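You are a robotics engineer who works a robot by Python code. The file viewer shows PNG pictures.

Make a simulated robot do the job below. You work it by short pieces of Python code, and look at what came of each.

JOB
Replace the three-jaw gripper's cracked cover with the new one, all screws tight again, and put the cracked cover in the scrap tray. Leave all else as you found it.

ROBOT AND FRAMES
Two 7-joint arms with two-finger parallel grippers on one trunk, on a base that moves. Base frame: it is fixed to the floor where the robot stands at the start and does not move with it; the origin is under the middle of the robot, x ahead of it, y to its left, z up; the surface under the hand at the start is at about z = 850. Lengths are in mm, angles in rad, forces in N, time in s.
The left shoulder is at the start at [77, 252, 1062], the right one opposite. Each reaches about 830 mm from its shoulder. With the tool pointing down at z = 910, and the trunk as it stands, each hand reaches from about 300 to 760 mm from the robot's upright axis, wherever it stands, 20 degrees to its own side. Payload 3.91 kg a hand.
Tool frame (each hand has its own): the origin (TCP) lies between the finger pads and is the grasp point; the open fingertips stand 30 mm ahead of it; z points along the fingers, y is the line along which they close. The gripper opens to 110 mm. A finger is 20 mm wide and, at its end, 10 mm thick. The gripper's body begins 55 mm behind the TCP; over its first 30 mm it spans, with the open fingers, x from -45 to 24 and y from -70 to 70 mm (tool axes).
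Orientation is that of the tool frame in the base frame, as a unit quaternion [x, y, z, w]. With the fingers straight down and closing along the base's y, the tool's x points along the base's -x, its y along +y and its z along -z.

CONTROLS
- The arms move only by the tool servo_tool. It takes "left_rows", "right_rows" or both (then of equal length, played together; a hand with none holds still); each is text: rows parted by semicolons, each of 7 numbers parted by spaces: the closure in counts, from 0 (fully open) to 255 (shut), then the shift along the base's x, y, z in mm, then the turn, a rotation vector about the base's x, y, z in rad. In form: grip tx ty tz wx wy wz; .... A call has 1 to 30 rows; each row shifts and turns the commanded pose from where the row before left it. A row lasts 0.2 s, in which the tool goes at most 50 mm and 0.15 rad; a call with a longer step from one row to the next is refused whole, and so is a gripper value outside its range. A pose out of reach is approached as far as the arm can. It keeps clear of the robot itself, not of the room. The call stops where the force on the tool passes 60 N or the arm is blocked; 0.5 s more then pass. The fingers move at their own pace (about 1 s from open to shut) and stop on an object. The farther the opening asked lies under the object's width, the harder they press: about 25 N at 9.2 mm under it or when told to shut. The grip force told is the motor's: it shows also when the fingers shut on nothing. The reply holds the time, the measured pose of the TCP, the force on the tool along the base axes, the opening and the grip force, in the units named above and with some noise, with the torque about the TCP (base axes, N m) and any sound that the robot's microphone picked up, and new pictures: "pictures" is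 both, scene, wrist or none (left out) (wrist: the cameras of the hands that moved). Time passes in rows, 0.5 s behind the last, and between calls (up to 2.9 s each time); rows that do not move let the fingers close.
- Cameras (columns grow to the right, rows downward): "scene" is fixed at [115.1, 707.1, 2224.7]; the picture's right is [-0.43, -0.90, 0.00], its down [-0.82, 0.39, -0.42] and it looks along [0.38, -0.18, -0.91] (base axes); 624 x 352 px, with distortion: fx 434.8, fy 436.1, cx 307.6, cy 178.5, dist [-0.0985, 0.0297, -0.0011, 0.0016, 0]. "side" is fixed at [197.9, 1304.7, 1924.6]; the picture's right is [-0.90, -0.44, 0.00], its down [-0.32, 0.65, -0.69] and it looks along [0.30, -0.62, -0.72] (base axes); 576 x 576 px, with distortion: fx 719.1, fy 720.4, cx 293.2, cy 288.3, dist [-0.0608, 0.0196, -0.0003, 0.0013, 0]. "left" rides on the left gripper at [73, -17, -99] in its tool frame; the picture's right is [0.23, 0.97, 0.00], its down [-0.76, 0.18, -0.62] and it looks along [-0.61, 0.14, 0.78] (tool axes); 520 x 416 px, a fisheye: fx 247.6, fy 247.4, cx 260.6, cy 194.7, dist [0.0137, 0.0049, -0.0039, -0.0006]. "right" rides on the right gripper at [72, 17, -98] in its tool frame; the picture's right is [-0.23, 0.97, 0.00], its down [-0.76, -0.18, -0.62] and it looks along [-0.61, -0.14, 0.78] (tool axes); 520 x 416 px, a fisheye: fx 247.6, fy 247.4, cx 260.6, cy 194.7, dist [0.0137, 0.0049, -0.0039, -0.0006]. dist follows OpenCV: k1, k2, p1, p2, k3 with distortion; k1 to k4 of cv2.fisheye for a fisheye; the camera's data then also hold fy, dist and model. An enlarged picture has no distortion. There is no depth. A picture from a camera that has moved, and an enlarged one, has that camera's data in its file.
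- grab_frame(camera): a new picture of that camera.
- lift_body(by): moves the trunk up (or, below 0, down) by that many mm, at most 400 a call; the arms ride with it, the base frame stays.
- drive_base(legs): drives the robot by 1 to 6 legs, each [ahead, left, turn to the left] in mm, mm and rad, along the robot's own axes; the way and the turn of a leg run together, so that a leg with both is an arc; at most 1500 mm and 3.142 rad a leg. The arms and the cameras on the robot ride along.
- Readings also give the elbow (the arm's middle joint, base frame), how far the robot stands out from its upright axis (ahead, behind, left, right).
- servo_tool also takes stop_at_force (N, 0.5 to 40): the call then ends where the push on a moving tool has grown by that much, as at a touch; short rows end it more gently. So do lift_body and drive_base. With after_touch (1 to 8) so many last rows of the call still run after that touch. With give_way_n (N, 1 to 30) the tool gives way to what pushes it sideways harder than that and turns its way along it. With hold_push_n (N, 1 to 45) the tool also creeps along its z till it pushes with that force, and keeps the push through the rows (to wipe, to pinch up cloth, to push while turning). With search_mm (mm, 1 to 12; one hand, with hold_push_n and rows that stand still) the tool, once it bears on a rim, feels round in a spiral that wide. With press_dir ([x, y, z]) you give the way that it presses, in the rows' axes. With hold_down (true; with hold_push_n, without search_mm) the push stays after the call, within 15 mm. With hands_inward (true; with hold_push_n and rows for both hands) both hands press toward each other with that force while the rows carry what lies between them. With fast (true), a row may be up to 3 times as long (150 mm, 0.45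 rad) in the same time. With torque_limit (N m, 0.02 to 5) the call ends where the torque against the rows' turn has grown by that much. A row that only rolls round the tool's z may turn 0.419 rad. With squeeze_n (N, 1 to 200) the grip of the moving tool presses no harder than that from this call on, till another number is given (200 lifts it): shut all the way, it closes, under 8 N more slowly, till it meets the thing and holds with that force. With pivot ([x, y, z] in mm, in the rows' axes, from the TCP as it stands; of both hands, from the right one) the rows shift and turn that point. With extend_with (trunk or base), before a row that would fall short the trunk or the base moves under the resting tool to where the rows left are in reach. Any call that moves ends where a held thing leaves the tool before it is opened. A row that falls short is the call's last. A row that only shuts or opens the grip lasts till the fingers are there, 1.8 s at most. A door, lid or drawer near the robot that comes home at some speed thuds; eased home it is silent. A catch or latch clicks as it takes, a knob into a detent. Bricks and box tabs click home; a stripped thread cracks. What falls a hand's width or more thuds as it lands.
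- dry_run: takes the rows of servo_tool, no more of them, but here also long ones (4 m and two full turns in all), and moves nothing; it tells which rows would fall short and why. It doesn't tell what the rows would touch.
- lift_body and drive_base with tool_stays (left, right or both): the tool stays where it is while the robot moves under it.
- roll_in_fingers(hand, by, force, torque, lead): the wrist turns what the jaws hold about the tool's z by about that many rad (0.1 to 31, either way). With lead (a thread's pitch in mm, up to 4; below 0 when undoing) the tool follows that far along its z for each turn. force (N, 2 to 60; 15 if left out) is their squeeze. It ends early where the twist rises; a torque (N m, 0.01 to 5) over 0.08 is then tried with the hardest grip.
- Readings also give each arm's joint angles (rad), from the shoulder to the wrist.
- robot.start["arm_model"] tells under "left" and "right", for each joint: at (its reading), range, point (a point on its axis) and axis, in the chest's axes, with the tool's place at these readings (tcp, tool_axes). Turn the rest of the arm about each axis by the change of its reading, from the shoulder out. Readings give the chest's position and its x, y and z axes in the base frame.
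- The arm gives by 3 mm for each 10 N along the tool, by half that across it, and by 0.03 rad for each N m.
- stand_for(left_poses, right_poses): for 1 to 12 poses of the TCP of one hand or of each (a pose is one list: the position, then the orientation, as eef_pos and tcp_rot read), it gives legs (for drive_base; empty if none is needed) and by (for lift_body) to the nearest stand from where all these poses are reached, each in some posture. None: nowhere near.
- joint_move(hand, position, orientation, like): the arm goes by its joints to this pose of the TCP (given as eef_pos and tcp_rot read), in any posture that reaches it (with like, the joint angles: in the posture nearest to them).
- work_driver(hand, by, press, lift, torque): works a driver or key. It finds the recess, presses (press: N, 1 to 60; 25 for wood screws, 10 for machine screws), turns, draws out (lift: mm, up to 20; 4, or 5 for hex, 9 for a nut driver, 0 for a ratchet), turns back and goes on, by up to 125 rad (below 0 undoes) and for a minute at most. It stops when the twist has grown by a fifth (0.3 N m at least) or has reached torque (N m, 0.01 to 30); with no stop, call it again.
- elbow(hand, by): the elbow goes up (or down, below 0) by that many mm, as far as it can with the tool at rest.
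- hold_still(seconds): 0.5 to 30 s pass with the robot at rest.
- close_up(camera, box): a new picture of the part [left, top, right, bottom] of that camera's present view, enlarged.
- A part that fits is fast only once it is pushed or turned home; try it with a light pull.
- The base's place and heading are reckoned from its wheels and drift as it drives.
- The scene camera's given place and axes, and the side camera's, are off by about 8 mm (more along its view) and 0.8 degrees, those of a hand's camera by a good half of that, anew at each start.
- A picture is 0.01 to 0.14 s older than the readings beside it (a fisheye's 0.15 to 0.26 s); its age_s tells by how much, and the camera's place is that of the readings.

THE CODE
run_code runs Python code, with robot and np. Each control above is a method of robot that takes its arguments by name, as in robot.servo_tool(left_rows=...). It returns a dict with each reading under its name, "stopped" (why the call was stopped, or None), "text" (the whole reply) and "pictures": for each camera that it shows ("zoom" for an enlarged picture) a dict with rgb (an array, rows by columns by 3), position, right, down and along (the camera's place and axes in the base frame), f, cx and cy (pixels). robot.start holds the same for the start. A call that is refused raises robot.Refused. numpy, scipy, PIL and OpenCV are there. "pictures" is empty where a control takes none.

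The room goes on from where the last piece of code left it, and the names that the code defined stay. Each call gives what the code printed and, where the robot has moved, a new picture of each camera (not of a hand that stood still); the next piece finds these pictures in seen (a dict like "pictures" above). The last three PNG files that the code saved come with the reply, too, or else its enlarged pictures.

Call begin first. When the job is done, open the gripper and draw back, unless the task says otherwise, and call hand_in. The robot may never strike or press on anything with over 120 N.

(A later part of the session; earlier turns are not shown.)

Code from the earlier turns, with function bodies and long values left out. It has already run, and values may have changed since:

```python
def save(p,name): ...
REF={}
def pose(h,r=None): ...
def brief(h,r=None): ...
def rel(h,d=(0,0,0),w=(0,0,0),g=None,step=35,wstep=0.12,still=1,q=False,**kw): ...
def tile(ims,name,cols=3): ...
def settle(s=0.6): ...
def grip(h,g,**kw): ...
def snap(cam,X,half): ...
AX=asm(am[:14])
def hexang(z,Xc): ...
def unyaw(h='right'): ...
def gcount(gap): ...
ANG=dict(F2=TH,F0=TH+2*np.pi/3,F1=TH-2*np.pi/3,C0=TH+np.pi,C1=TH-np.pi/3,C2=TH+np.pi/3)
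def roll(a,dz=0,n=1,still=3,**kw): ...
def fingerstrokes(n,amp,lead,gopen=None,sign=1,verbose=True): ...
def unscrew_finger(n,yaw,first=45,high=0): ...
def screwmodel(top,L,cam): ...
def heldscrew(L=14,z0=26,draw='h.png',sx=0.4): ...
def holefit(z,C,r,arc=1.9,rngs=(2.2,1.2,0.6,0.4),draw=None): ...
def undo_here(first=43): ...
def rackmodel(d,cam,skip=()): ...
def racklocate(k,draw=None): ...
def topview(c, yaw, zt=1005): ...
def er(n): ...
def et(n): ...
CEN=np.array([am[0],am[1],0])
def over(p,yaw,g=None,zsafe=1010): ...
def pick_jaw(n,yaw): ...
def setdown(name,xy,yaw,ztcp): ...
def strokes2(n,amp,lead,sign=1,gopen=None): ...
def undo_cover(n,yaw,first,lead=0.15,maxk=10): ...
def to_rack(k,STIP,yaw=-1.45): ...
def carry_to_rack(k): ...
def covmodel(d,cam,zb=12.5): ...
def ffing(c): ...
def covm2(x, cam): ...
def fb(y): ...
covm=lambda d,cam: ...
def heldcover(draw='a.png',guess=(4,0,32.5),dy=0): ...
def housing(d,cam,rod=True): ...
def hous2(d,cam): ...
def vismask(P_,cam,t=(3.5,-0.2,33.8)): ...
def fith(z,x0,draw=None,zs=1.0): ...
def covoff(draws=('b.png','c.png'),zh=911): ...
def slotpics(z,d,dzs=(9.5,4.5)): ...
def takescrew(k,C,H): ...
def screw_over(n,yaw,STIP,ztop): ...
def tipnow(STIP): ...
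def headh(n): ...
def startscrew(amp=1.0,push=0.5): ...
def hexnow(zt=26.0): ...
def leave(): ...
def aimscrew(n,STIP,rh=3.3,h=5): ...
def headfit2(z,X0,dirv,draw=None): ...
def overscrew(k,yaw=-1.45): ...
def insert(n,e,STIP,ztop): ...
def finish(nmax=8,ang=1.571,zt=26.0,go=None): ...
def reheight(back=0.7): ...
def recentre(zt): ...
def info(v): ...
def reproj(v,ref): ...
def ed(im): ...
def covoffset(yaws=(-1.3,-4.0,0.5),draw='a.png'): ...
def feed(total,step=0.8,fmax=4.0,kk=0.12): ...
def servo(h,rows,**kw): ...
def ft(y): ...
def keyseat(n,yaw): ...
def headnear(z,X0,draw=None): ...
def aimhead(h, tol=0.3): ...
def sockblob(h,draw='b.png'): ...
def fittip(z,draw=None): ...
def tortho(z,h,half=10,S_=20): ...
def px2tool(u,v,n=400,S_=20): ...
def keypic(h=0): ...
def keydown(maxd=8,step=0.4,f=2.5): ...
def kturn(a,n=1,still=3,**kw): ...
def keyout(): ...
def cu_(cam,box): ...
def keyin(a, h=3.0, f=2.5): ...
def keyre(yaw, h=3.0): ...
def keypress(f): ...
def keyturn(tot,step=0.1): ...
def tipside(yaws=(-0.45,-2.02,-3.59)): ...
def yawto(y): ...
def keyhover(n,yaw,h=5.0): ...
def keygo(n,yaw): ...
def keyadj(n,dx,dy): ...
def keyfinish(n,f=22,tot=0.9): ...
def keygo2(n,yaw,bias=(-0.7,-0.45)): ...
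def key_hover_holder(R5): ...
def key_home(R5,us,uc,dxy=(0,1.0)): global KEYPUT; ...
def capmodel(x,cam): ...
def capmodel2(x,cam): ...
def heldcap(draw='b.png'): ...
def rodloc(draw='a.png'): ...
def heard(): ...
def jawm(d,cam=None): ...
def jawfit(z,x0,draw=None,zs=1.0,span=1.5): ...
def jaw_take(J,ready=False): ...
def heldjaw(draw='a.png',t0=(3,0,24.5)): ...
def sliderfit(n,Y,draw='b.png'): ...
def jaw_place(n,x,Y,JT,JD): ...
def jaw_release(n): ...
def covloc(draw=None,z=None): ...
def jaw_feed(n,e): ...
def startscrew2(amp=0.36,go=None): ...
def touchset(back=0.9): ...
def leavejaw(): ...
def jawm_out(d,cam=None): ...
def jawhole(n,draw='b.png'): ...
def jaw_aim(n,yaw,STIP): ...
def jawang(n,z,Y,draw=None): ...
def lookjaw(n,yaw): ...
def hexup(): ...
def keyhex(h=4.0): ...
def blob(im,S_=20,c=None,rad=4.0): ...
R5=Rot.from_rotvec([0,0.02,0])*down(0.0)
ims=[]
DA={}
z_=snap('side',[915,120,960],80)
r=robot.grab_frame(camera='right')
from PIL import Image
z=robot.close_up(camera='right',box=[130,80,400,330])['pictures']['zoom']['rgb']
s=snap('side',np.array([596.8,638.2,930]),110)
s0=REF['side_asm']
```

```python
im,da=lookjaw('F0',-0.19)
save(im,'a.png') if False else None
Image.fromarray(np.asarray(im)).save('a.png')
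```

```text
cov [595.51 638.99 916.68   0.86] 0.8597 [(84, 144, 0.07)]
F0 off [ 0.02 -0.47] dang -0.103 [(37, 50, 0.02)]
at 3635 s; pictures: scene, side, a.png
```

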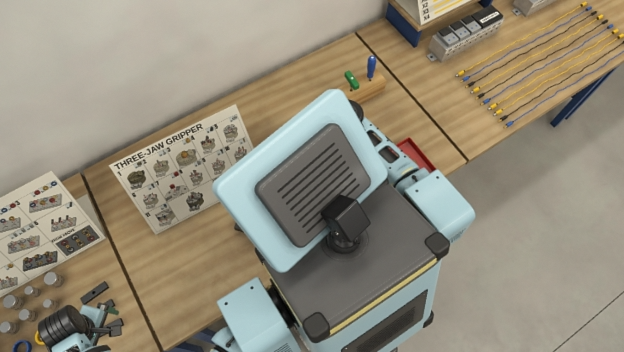

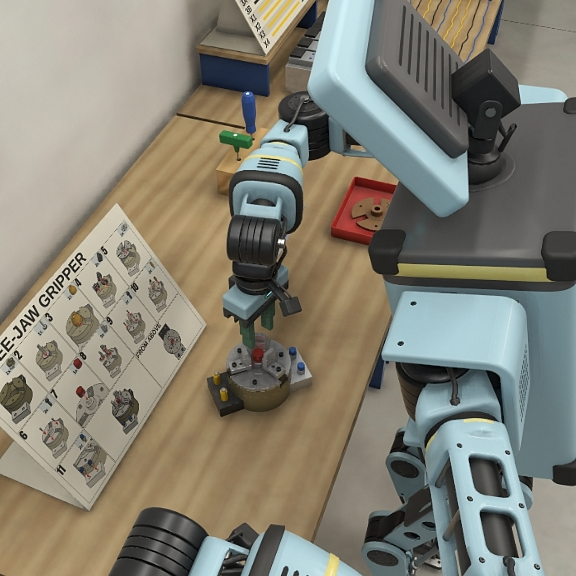

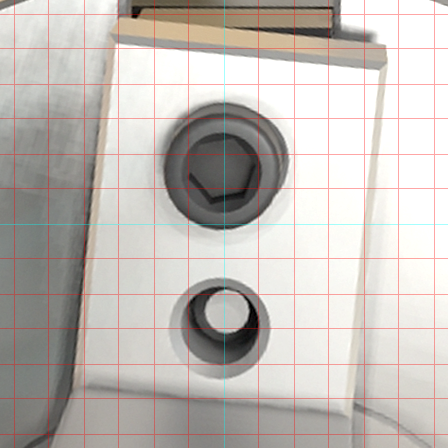

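```python
Y=covloc(); n='F0'
z=snap('right',AX[n]-5*er(n),20); d,da=jawang(n,z,Y)
H=headfit2(z,np.r_[Y[n][:2]+[-0.35,0.5],Y['c'][2]+20.3],er(n)); print(H,np.degrees(hexang(z,H)[0]))
e=np.array([np.cos(d[2]),np.sin(d[2])]); P=np.array(d[:2])-2*e; print(P, CEN[:2]+31*er(n)[:2])
over([P[0],P[1],1010],d[2]-np.pi,g=gcount(30)); settle(0.6); brief('right')
r=rel('right',[0,0,975-pose('right')[0][2]],step=5,stop_at_force=4)
save(robot.close_up(camera='right',box=[160,100,380,320])['pictures']['zoom'],'a.png')
save(snap('side',np.array([580,640,940]),70),'b.png')
```

```text
cov [595.49 639.   916.71   0.86] 0.8597 [(84, 144, 0.07)]
F0 off [ 0.04 -0.47] dang -0.103 [(38, 50, 0.03)]
[551.62 647.63 937.01] -29.769381171947277
[564.67 644.61] [566.2  644.68]
right t 3636.4 p [ 563.5  644.6 1009.6] yaw -0.297 z -0.004 0.001 F [-1.0, 0.4, -0.7] T [-0.01, -0.01, 0.0] gap 30.3 0.1 stop None
right t 3638.3 p [563.9 645.4 976.8] yaw -0.297 z -0.004 0.001 F [-0.1, -0.1, 0.3] T [0.01, -0.01, 0.04] gap 30.3 0.1 stop None
   > right joints allow a turn about the tool's z of: [4.014, -2.094]
at 3638 s; pictures: scene, right, side, a.png, b.png
```

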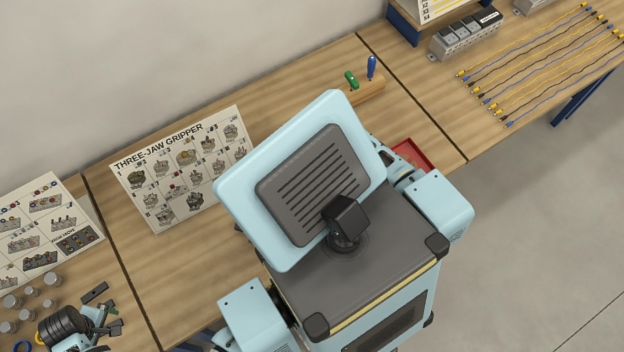

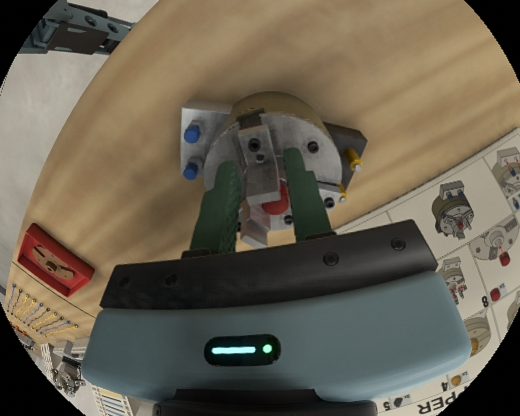

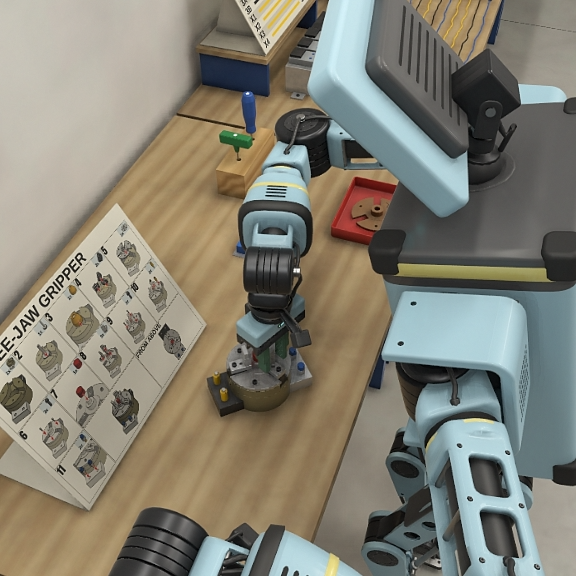

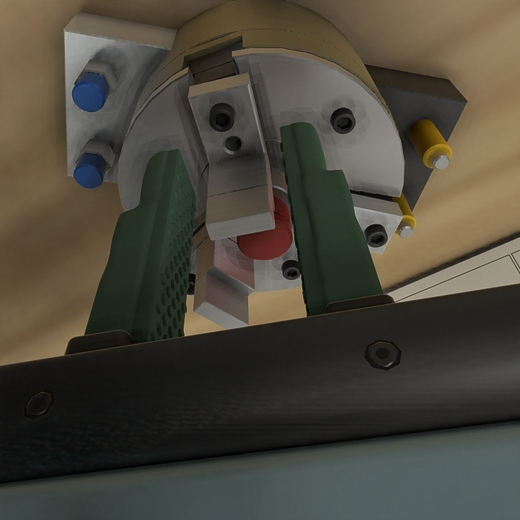

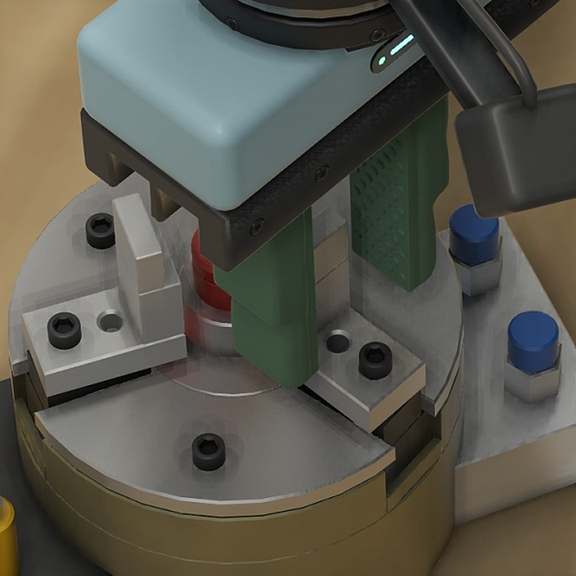

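```python
r=rel('right',[0,0,957-pose('right')[0][2]],step=4,stop_at_force=4)
if not r['stopped']:
    r=grip('right',gcount(23)); settle(0.5); brief('right')
    r=grip('right',255,squeeze_n=8); settle(0.8); brief('right')
save(robot.close_up(camera='right',box=[160,100,380,320])['pictures']['zoom'],'a.png')
save(snap('side',np.array([580,640,940]),70),'b.png')
```

```text
right t 3639.7 p [565.4 644.4 955.8] yaw -0.297 z -0.004 0.001 F [0.4, 0.1, 1.0] T [0.01, -0.01, 0.01] gap 30.3 0.1 stop None
   > right joints allow a turn about the tool's z of: [4.014, -2.094]
right t 3641.0 p [565.3 644.4 955.8] yaw -0.297 z -0.004 0.001 F [-0.3, 0.5, -0.1] T [0.02, 0.01, 0.0] gap 23.7 0.1 stop None
right t 3642.8 p [565.2 644.1 955.8] yaw -0.297 z -0.004 0.001 F [-0.4, 0.2, -0.2] T [0.0, -0.02, 0.0] gap 19.8 6.4 stop None
at 3643 s; pictures: scene, right, side, a.png, b.png
```

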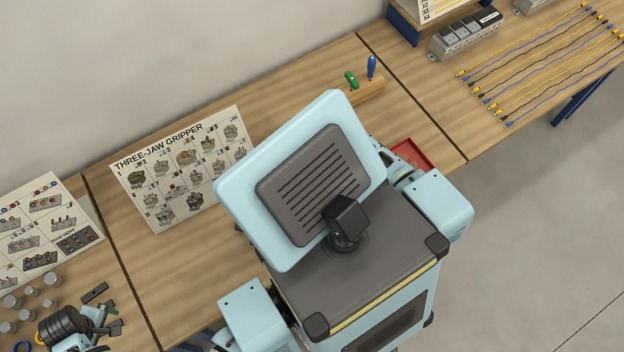

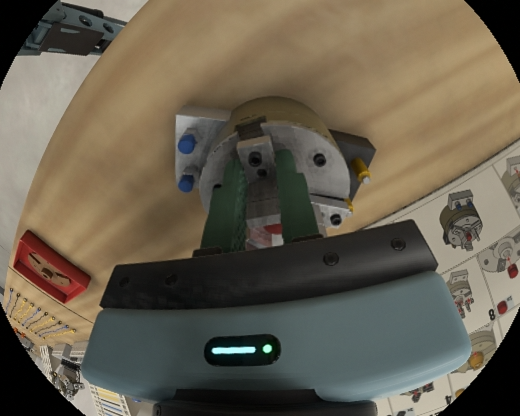

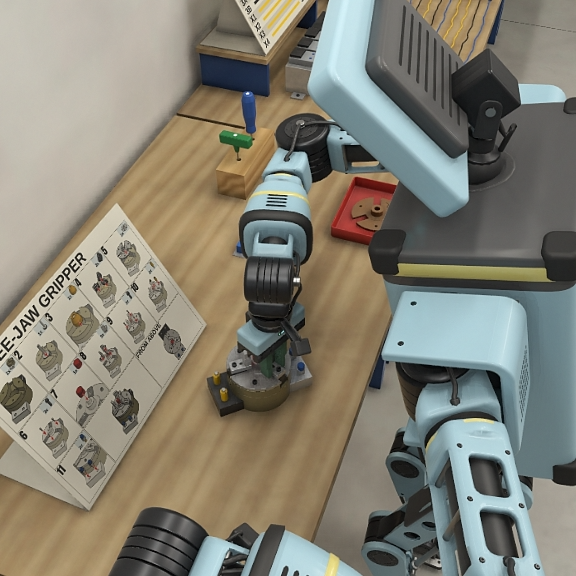

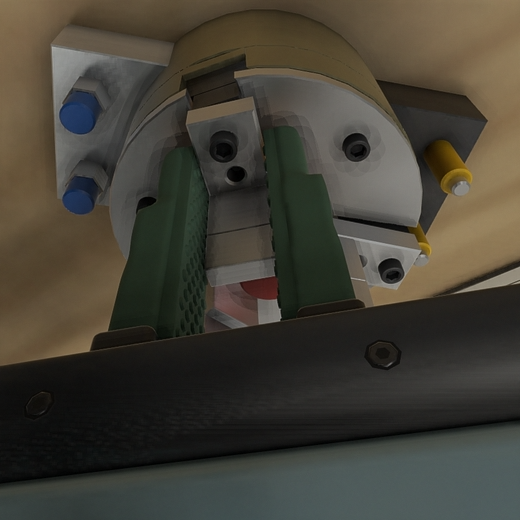

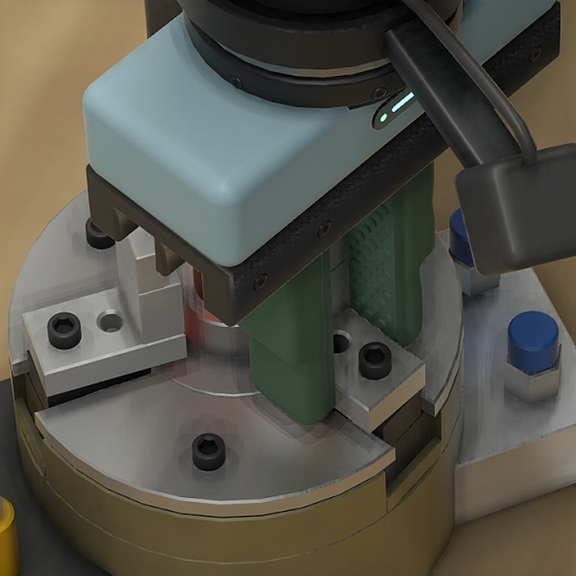

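```python
grip('right',255,squeeze_n=200); settle(0.8); brief('right')
pv=(8*er('F0')).tolist(); ims=[]
def view(): return robot.close_up(camera='right',box=[215,110,305,200])['pictures']['zoom']
ims.append(view())
for i in range(4):
    r=servo('right',[[255,0,0,0,0,0,0.027]]+[[255,0,0,0,0,0,0]]*4,pivot=pv)
    print('yaw %.3f'%unyaw(),r['right_eef_pos'],r['right_wrist_force'],r['right_ft_torque'],r['right_finger_gap'],r['right_finger_force'],heard())
    ims.append(view())
    if abs(r['right_ft_torque'][2])>0.22 or np.linalg.norm(r['right_wrist_force'])>12: break
tile([ims[0],ims[-1]],'a.png',2)
```

```text
right t 3644.1 p [565.2 644.1 955.8] yaw -0.297 z -0.004 0.001 F [0.9, -0.7, -1.3] T [-0.01, -0.01, -0.02] gap 19.7 24.9 stop None
yaw -0.275 [565.3, 644.2, 955.8] [-1.0, -2.1, -0.4] [-0.03, -0.01, -0.12] 19.7 24.9 []
yaw -0.249 [565.3, 644.4, 955.8] [-1.7, -2.3, 0.0] [0.01, 0.01, -0.24] 19.7 25.2 []
at 3646 s; pictures: scene, side, a.png
```

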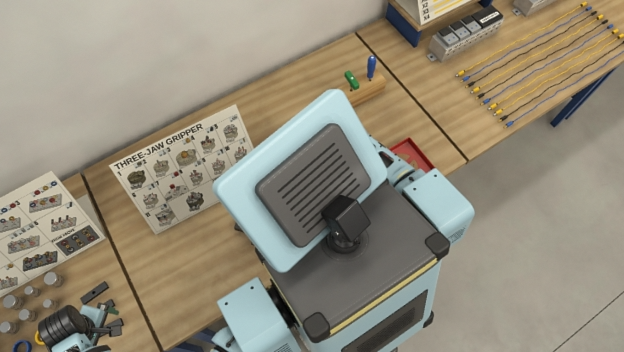

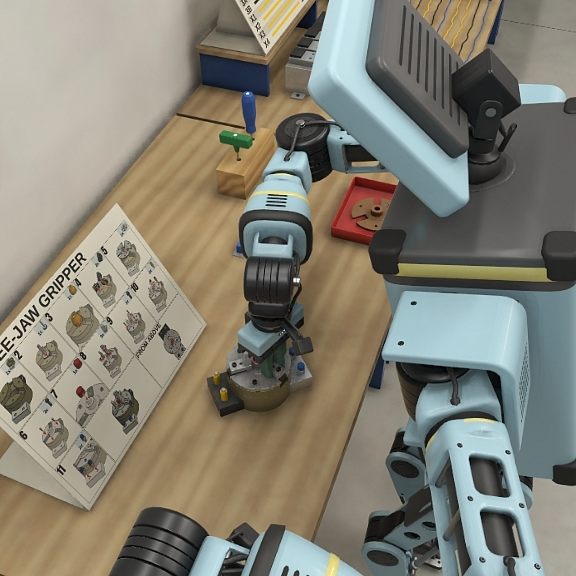

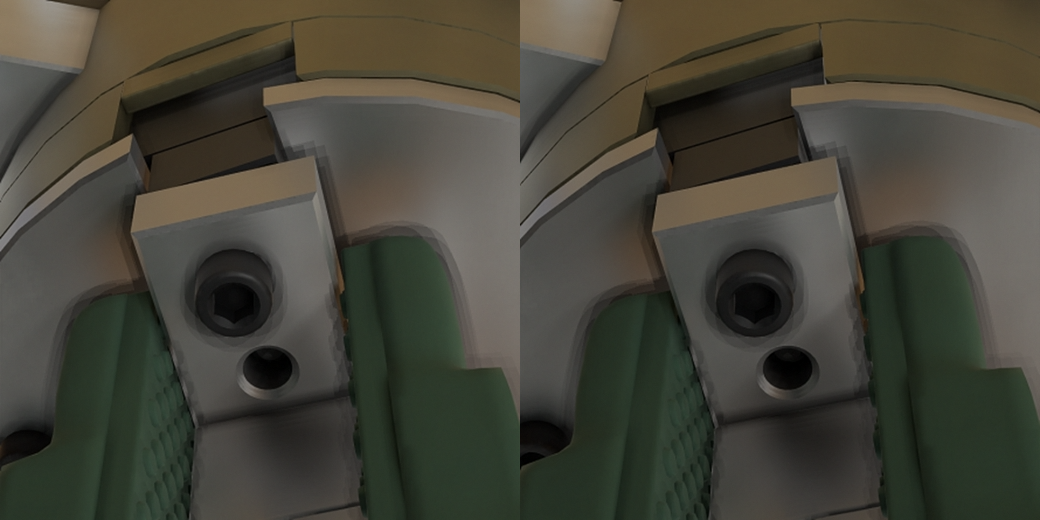

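```python
for i in range(3):
    r=servo('right',[[255,0,0,0,0,0,-0.018]]+[[255,0,0,0,0,0,0]]*4,pivot=pv)
    print('yaw %.3f'%unyaw(),r['right_eef_pos'],r['right_wrist_force'],r['right_ft_torque'],r['right_finger_gap'],r['right_finger_force'],heard())
    if r['right_ft_torque'][2]>-0.03: break
grip('right',gcount(30)); settle(0.5); r=rel('right',[0,0,50],step=5,stop_at_force=4)
im,da=lookjaw('F0',-0.19); save(im,'a.png')
```

```text
yaw -0.253 [565.3, 644.5, 955.9] [1.0, -1.0, -0.6] [0.01, 0.0, -0.03] 19.7 25.6 []
yaw -0.271 [565.2, 644.3, 955.8] [0.4, -1.2, -0.3] [0.05, 0.04, 0.14] 19.7 24.7 []
right t 3652.4 p [ 565.1  643.6 1005.4] yaw -0.277 z -0.002 0.002 F [-0.1, 0.3, -0.6] T [0.02, -0.02, -0.01] gap 29.7 0.1 stop None
   > right joints allow a turn about the tool's z of: [4.014, -2.094]
cov [596.77 638.89 915.92   0.86] 0.8598 [(104, 144, 0.09)]
F0 off [ 0.23 -0.22] dang -0.081 [(38, 50, 0.02)]
at 3655 s; pictures: scene, right, side, a.png
```

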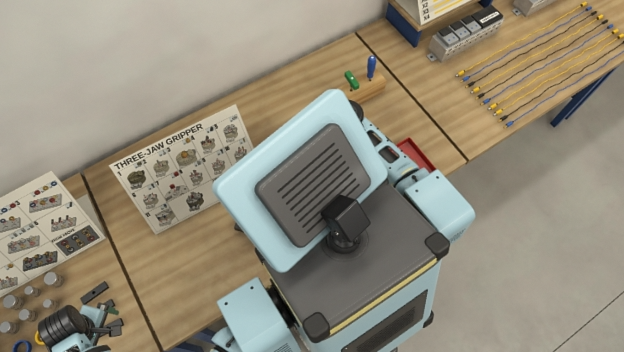

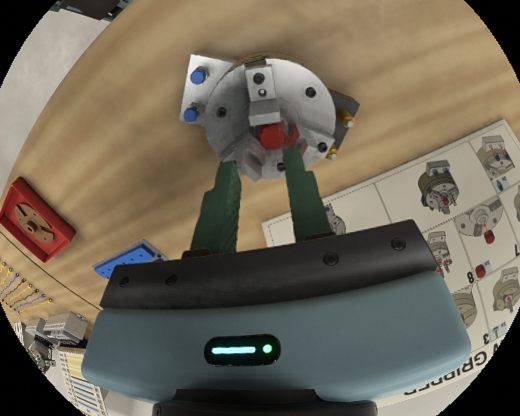

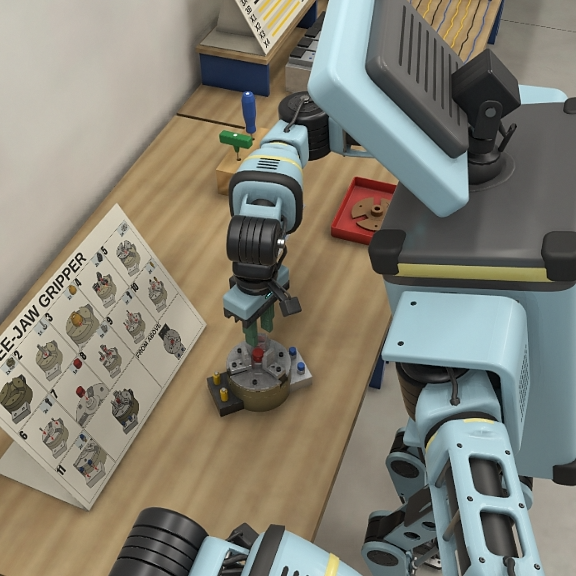

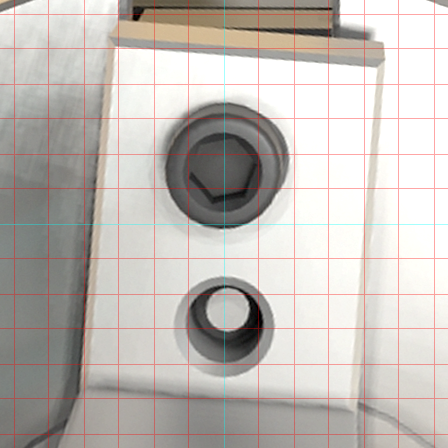

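```python
def jawmeas(n):
    Y=covloc(); z=snap('right',AX[n]-5*er(n),20); d,da=jawang(n,z,Y)
    H=headfit2(z,np.r_[Y[n][:2]+[-0.35,0.5],Y['c'][2]+20.3],er(n)); print('head',H,'hex %.1f'%np.degrees(hexang(z,H)[0]))
    return d,da
def jawgrab(n,d):
    e=np.array([np.cos(d[2]),np.sin(d[2])]); P=np.array(d[:2])-2*e; yaw=(d[2]-np.pi+3.5)%(2*np.pi)-3.5
    over([P[0],P[1],1010],yaw,g=gcount(30)); settle(0.6)
    r=rel('right',[0,0,975-pose('right')[0][2]],step=5,stop_at_force=4,q=True); assert not r['stopped']
    settle(0.5); p=pose('right')[0]
    r=rel('right',[P[0]-p[0],P[1]-p[1],957.5-p[2]],step=4,stop_at_force=4,q=True); assert not r['stopped']
    grip('right',gcount(23)); settle(0.5); grip('right',255,squeeze_n=8); settle(0.8); brief('right')
    grip('right',255,squeeze_n=200); settle(0.8); brief('right')
d,da=jawmeas('F0'); jawgrab('F0',d); y0=unyaw()
pv=(2*er('F0')).tolist()
for i in range(6):
    r=servo('right',[[255,0,0,0,0,0,0.018]]+[[255,0,0,0,0,0,0]]*4,pivot=pv)
    print('dyaw %.3f'%(unyaw()-y0),r['right_eef_pos'],r['right_wrist_force'],r['right_ft_torque'],r['right_finger_gap'],r['right_finger_force'],heard())
    if abs(r['right_ft_torque'][2])>0.36 or np.linalg.norm(r['right_wrist_force'])>12 or unyaw()-y0>-da+0.012: break
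save(view(),'a.png')
```

```text
cov [596.76 638.89 915.93   0.86] 0.8599 [(103, 144, 0.1)]
F0 off [ 0.23 -0.22] dang -0.081 [(38, 50, 0.01)]
head [552.99 647.54 936.23] hex 29.4
right t 3664.0 p [563.5 645.8 958. ] yaw -0.267 z -0.000 -0.002 F [0.6, 0.5, 0.1] T [0.06, -0.04, 0.0] gap 20.2 7.2 stop None
right t 3665.3 p [563.5 645.8 958. ] yaw -0.267 z 0.000 0.000 F [-0.5, -0.2, 0.3] T [-0.01, -0.01, -0.01] gap 20.1 25.0 stop None
dyaw 0.016 [563.5, 645.7, 958.0] [0.1, -0.6, -0.2] [0.04, -0.04, -0.11] 20.1 25.0 []
dyaw 0.026 [563.5, 645.7, 958.0] [-1.5, 0.4, 0.2] [0.11, -0.04, -0.24] 20.1 25.0 []
dyaw 0.046 [563.5, 645.8, 958.0] [0.4, -0.2, -0.4] [0.08, -0.06, -0.22] 20.1 25.4 []
dyaw 0.063 [564.9, 645.6, 957.6] [1.4, 2.2, 0.5] [0.18, -0.12, -0.29] 20.1 24.3 []
dyaw 0.076 [564.9, 645.6, 957.6] [1.1, 3.2, 0.6] [0.25, -0.13, -0.37] 20.1 24.4 []
at 3671 s; pictures: scene, right, side, a.png
```

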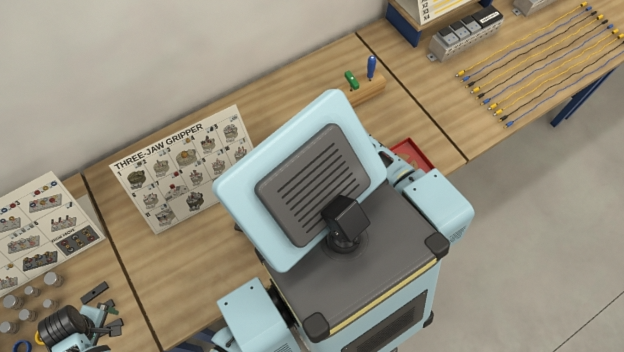

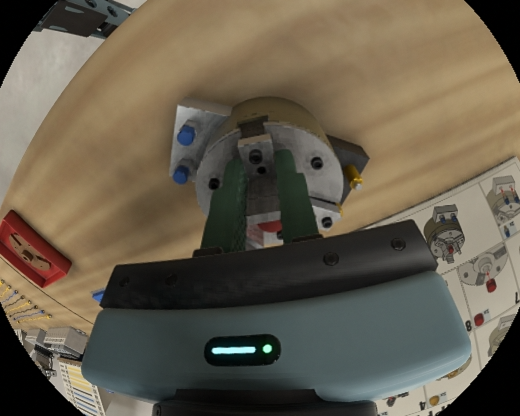

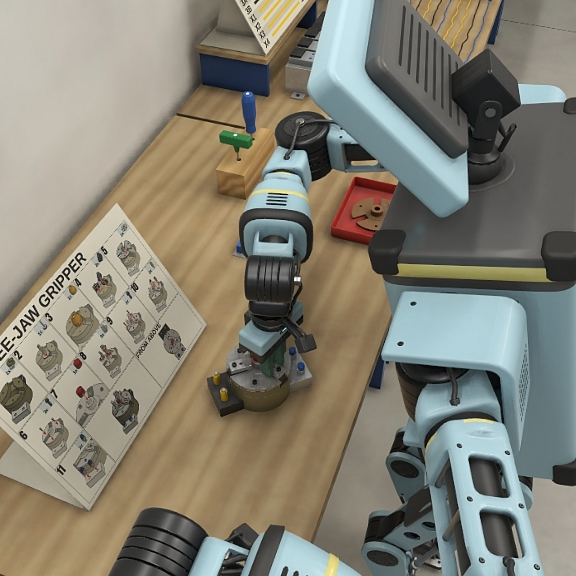

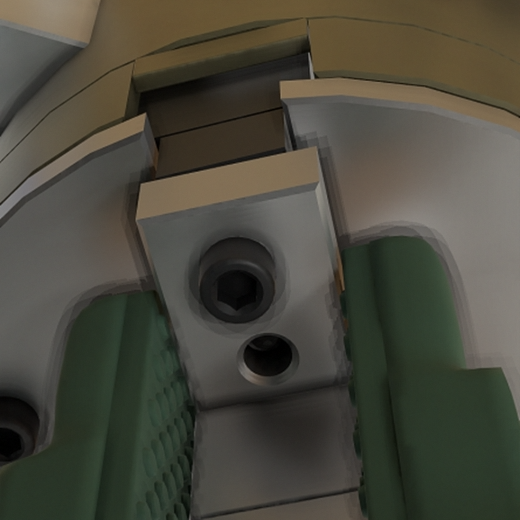

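```python
grip('right',gcount(30)); settle(0.5); r=rel('right',[0,0,50],step=5,stop_at_force=4)
im,da=lookjaw('F0',-0.19); save(im,'a.png'); d,da=jawmeas('F0')
```

```text
right t 3674.7 p [ 563.8  645.2 1007.8] yaw -0.178 z 0.000 0.004 F [0.0, 0.8, 0.0] T [0.01, -0.02, -0.02] gap 29.9 0.1 stop None
   > right joints allow a turn about the tool's z of: [4.014, -1.92]
cov [595.64 638.71 916.17   0.86] 0.8621 [(91, 144, 0.08)]
F0 off [0.21 0.27] dang -0.017 [(37, 50, 0.03)]
cov [595.64 638.71 916.19   0.86] 0.8620 [(90, 144, 0.06)]
F0 off [0.2  0.26] dang -0.017 [(37, 50, 0.03)]
head [551.78 647.17 936.49] hex -27.4
at 3677 s; pictures: scene, right, side, a.png
```

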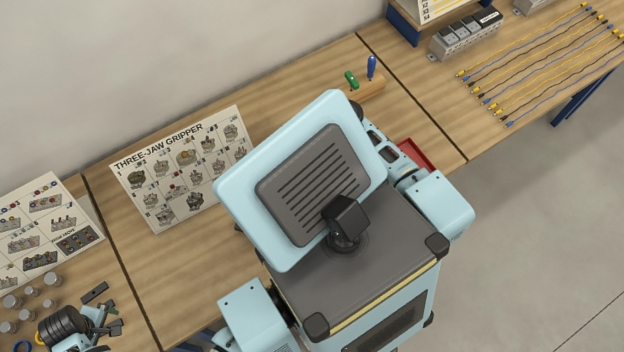

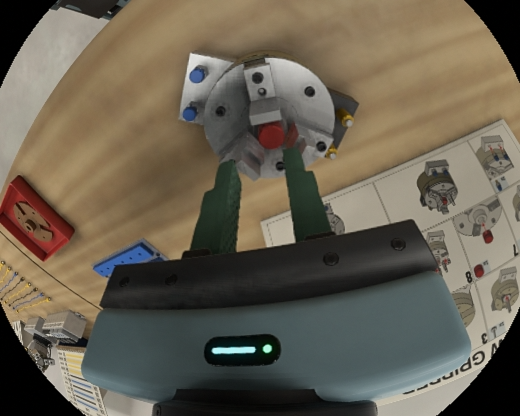

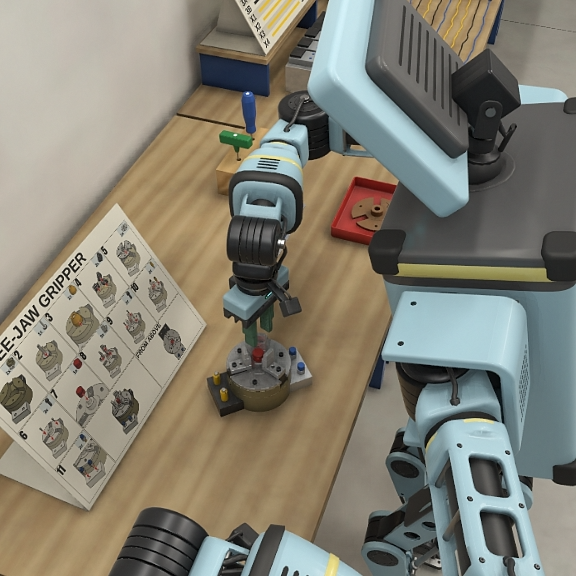

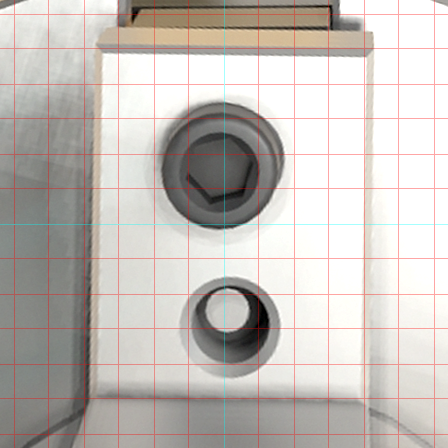

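```python
im,da=lookjaw('F2',-2.29); save(im,'a.png'); d,da=jawmeas('F2'); brief('right')
```

```text
cov [597.25 638.66 916.86   0.86] 0.8623 [(99, 144, 0.09)]
F2 off [-0.03 -0.49] dang -0.063 [(38, 50, 0.02)]
cov [597.25 638.66 916.86   0.86] 0.8623 [(98, 144, 0.08)]
F2 off [-0.03 -0.48] dang -0.063 [(38, 50, 0.01)]
head [625.78 672.41 937.16] hex -28.2
right t 3681.3 p [ 587.3  644.  1008.9] yaw -2.288 z 0.002 -0.004 F [0.0, -1.0, -0.4] T [-0.01, 0.02, -0.01] gap 29.9 0.1 stop None
at 3681 s; pictures: scene, right, side, a.png
```

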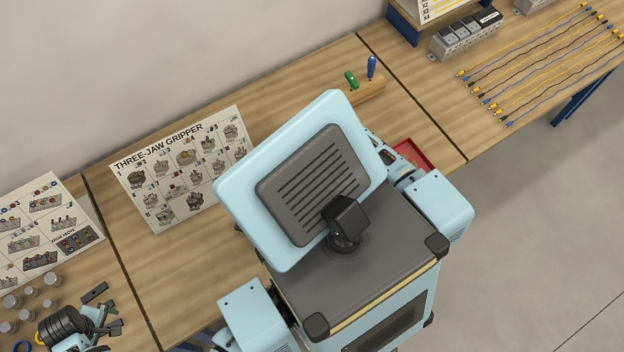

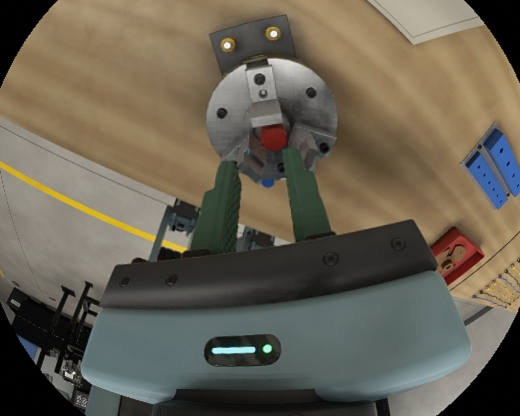

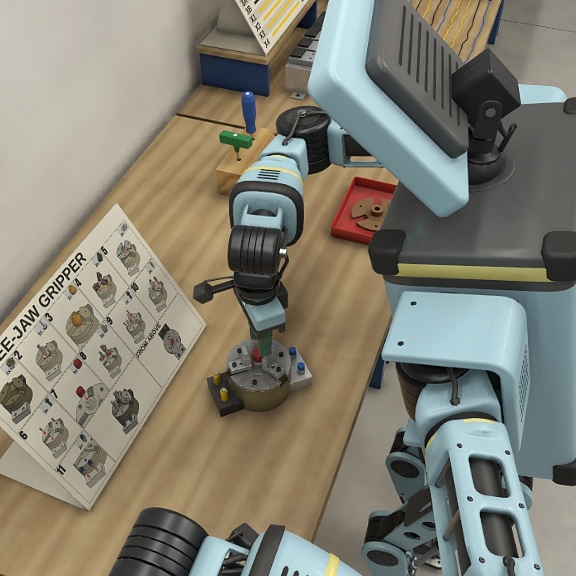

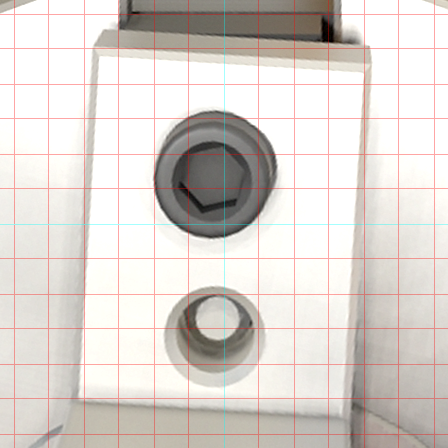

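```python
jawgrab('F2',d); y0=unyaw()
pv=(4*er('F2')).tolist()
for i in range(6):
    r=servo('right',[[255,0,0,0,0,0,0.016]]+[[255,0,0,0,0,0,0]]*4,pivot=pv)
    print('dyaw %.3f'%(unyaw()-y0),r['right_eef_pos'],r['right_wrist_force'],r['right_ft_torque'],r['right_finger_gap'],r['right_finger_force'],heard())
    if abs(r['right_ft_torque'][2])>0.36 or np.linalg.norm(r['right_wrist_force'])>12 or unyaw()-y0>-da+0.003: break
save(view(),'b.png')
grip('right',gcount(30)); settle(0.5); r=rel('right',[0,0,50],step=5,stop_at_force=4)
im,da=lookjaw('F2',-2.29); save(im,'a.png'); d,da=jawmeas('F2')
```

```text
right t 3690.0 p [617.8 662.4 956.6] yaw -2.340 z -0.003 -0.003 F [-1.0, 1.2, 0.0] T [0.01, 0.03, -0.02] gap 19.9 7.4 stop None
right t 3691.4 p [618.  662.  956.7] yaw -2.342 z -0.003 0.003 F [0.6, 0.0, -0.2] T [-0.05, -0.01, 0.03] gap 19.8 25.1 stop None
dyaw 0.006 [618.0, 662.0, 956.7] [0.1, 0.3, -0.4] [-0.03, 0.01, -0.08] 19.8 24.7 []
dyaw 0.023 [618.1, 662.0, 956.7] [0.4, 0.1, 0.3] [-0.04, 0.02, -0.22] 19.8 24.2 []
dyaw 0.037 [618.3, 661.9, 956.7] [0.0, -0.7, -0.8] [-0.01, 0.01, -0.25] 19.8 25.1 []
dyaw 0.055 [616.0, 662.8, 957.1] [-0.3, -0.3, 0.2] [-0.01, 0.03, -0.27] 19.8 24.6 []
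dyaw 0.065 [616.0, 662.8, 957.1] [-0.7, 0.3, 0.3] [-0.04, 0.02, -0.4] 19.8 24.9 []
right t 3700.5 p [ 616.8  661.2 1008.6] yaw -2.265 z -0.003 0.007 F [0.0, 0.7, -0.6] T [-0.02, 0.01, 0.0] gap 29.7 0.0 stop None
   > right joints allow a turn about the tool's z of: [2.269, -3.84]
cov [597.2  638.91 917.07   0.86] 0.8613 [(96, 144, 0.09)]
F2 off [ 0.33 -0.7 ] dang -0.018 [(38, 50, 0.01)]
cov [597.21 638.91 917.06   0.86] 0.8613 [(98, 144, 0.09)]
F2 off [ 0.32 -0.69] dang -0.018 [(38, 50, 0.01)]
head [625.83 672.64 937.36] hex -28.1
at 3703 s; pictures: scene, side, b.png, a.png
```

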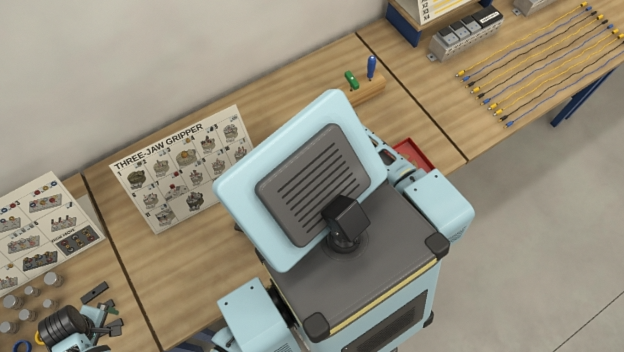

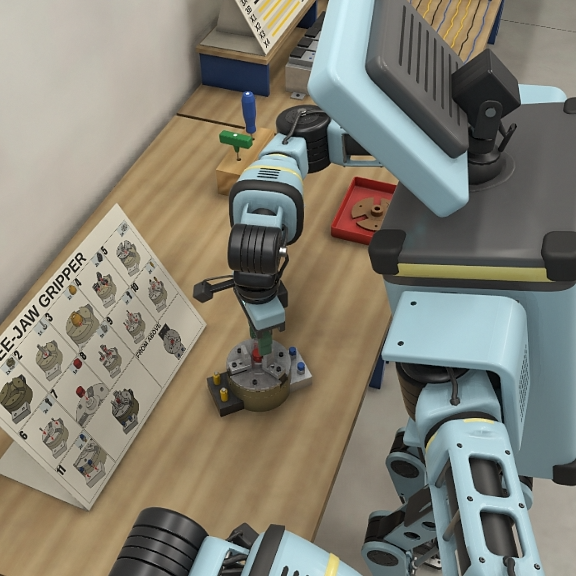

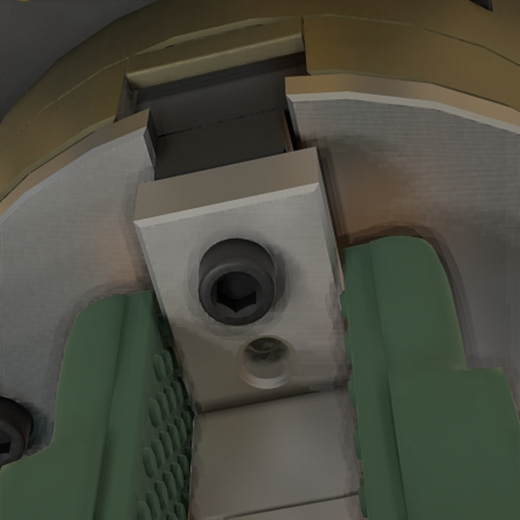

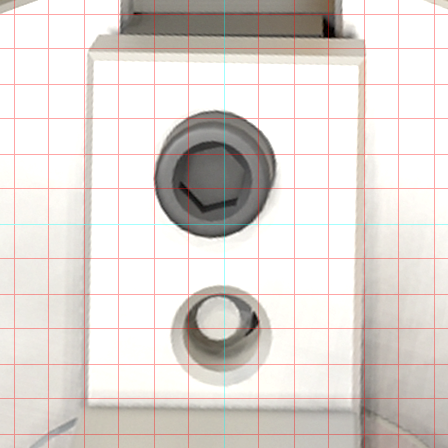

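```python
im,da=lookjaw('F0',-0.19); Y=covloc(); z=snap('right',AX['F0']-5*er('F0'),20)
H=headfit2(z,np.r_[Y['F0'][:2]+[-0.35,0.5],Y['c'][2]+20.3],er('F0')); print(H,np.degrees(hexang(z,H)[0]))
over([H[0],H[1],1010],-0.19,g=gcount(13.5)); settle(0.5)
r=rel('right',[0,0,970-pose('right')[0][2]],step=5,stop_at_force=4); settle(0.6)
print(hexnow(pose('right')[0][2]-H[2]),hexnow.t); save(hexnow.im,'a.png'); save(view(),'b.png'); brief('right')
```

```text
cov [597.03 636.92 916.43   0.86] 0.8598 [(93, 144, 0.09)]
F0 off [0.31 0.21] dang -0.019 [(36, 50, 0.01)]
cov [596.99 636.92 916.5    0.86] 0.8597 [(93, 144, 0.09)]
[553.25 645.53 936.8 ] -28.01823450823908
right t 3711.1 p [552.9 644.4 970.8] yaw -0.190 z -0.002 -0.004 F [-0.2, 0.3, 0.0] T [0.0, -0.02, 0.0] gap 13.9 0.0 stop None
   > right joints allow a turn about the tool's z of: [4.014, -1.92]
(np.float64(-26.12718946900202), np.float64(0.41525674094485826)) [-0.01  1.43 34.39]
right t 3711.7 p [552.9 644.5 971.2] yaw -0.190 z -0.000 -0.004 F [0.0, -0.3, 0.5] T [0.04, 0.0, 0.0] gap 13.9 0.1 stop None
at 3712 s; pictures: scene, right, side, a.png, b.png
```

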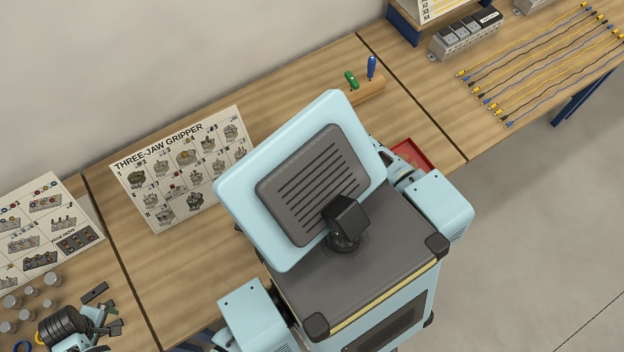

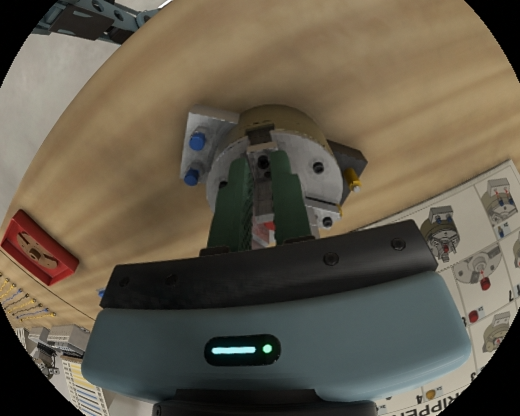

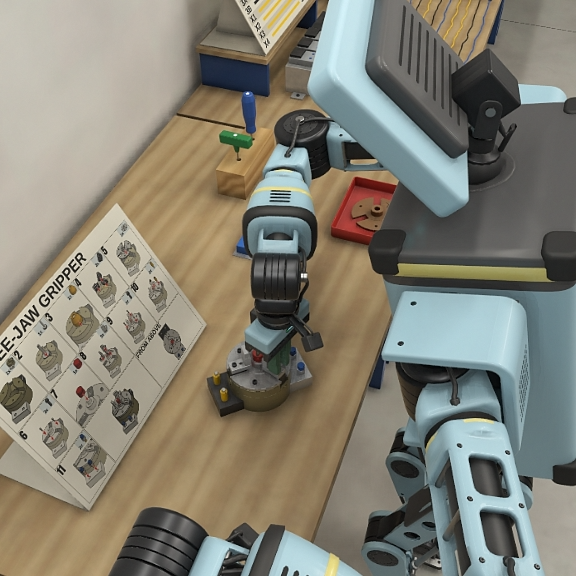

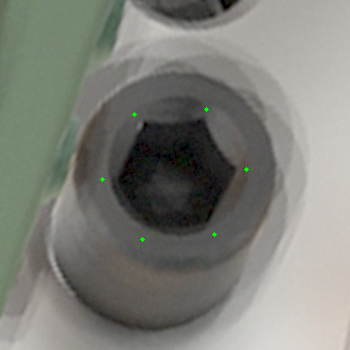

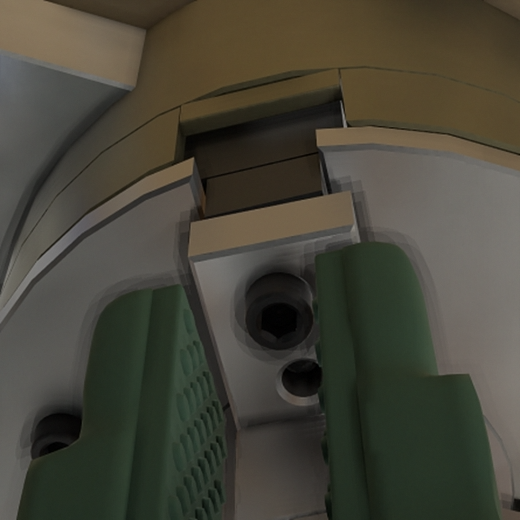

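```python
R_=pose('right')[1]; rel('right',R_.apply([hexnow.t[0],hexnow.t[1],0]),q=True,still=3)
r=rel('right',[0,0,-6.5],step=2,stop_at_force=3); assert not r['stopped']
touchset(); a0=hexnow(26); print(a0,hexnow.t)
R_=pose('right')[1]
if abs(hexnow.t[1])>0.5: rel('right',R_.apply([0,hexnow.t[1],0]),q=True,still=3)
roll(0.36); ok=fingerstrokes(2,0.36,0,sign=-1); roll(-0.36)
print(hexnow(26),hexnow.t); save(hexnow.im,'a.png'); save(view(),'b.png')
```

```text
right t 3713.8 p [551.9 645.5 964.6] yaw -0.188 z -0.000 -0.004 F [0.3, -0.9, -0.4] T [0.03, -0.03, 0.01] gap 13.9 0.1 stop None
   > right joints allow a turn about the tool's z of: [4.189, -1.92]
touch [0.1, 0.0, 2.0, 1.2, 3.5] 963.7
(np.float64(-26.457548562019504), np.float64(0.37615496280654365)) [ 1.15  0.59 26.  ]
yaw 0.172 z 964.5 F [-0.6, -0.1, 0.9] T [-0.01, -0.04, 0.0] gap 13.9 0.1  
['1,-1,1/0.03/6.8', '-0,-2,1/0.01/6.5']
yaw -0.190 z 963.4 F [-0.7, -0.3, 0.1] T [-0.01, -0.03, 0.0] gap 13.5 0.1  
(np.float64(-27.994543596460478), np.float64(0.376461900002524)) [ 1.24 -0.96 26.  ]
at 3728 s; pictures: scene, right, side, a.png, b.png
```

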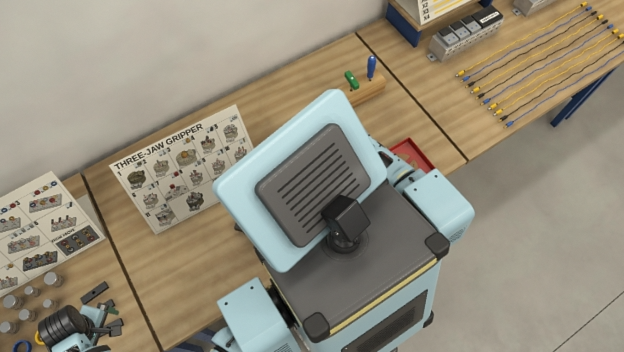

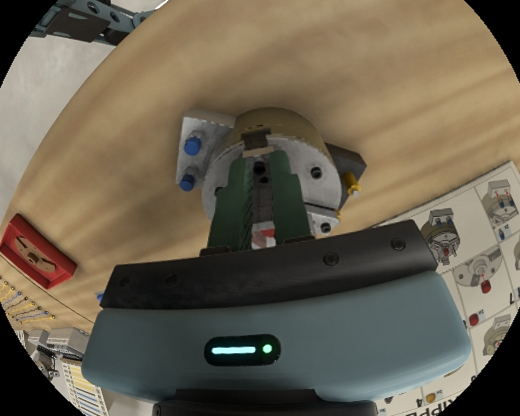

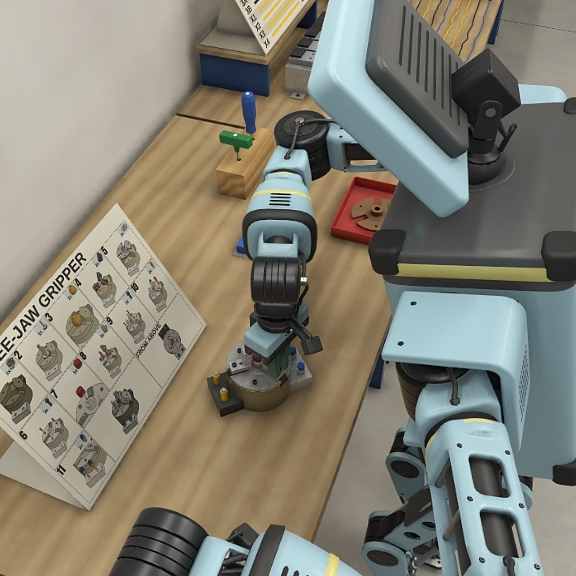

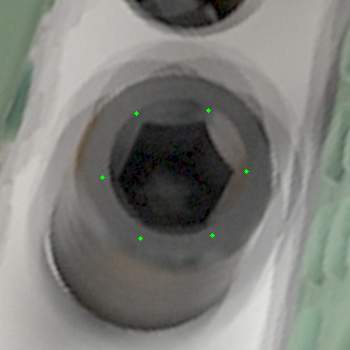

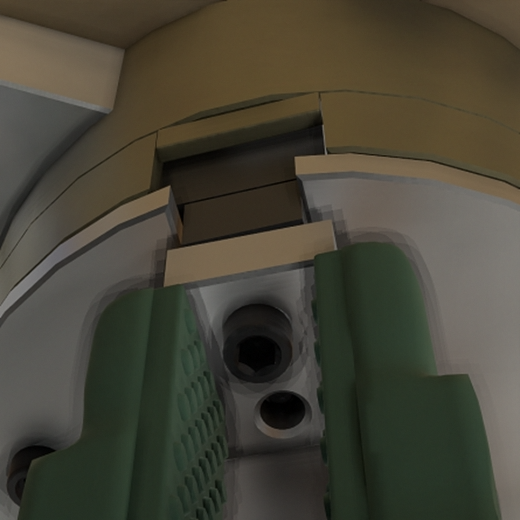

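```python
R_=pose('right')[1]; rel('right',R_.apply([0.8,-0.5,0]),q=True,still=3)
roll(0.36); ok=fingerstrokes(4,0.36,0,sign=-1); leavejaw()
im,da=lookjaw('F0',-0.19); save(im,'a.png'); d,da=jawmeas('F0')
```

```text
yaw 0.170 z 964.3 F [-0.8, -0.3, -0.3] T [0.01, 0.02, 0.0] gap 13.5 0.1  
['0,0,0/0.04/7.0', '-1,1,-1/0.03/6.8', '-0,0,0/0.03/6.9', '-0,0,0/0.03/7.1']
yaw -0.196 z 963.2 F [-1.3, -0.2, 0.1] T [0.01, -0.01, -0.01] gap 14.0 0.1  
cov [596.76 637.01 916.53   0.86] 0.8591 [(77, 144, 0.08)]
F0 off [ 0.72 -0.02] dang -0.035 [(50, 50, 0.02)]
cov [596.77 637.01 916.59   0.86] 0.8601 [(81, 144, 0.09)]
F0 off [0.7  0.02] dang -0.036 [(50, 50, 0.02)]
head [552.78 645.74 936.89] hex 28.5
at 3747 s; pictures: scene, right, side, a.png
```

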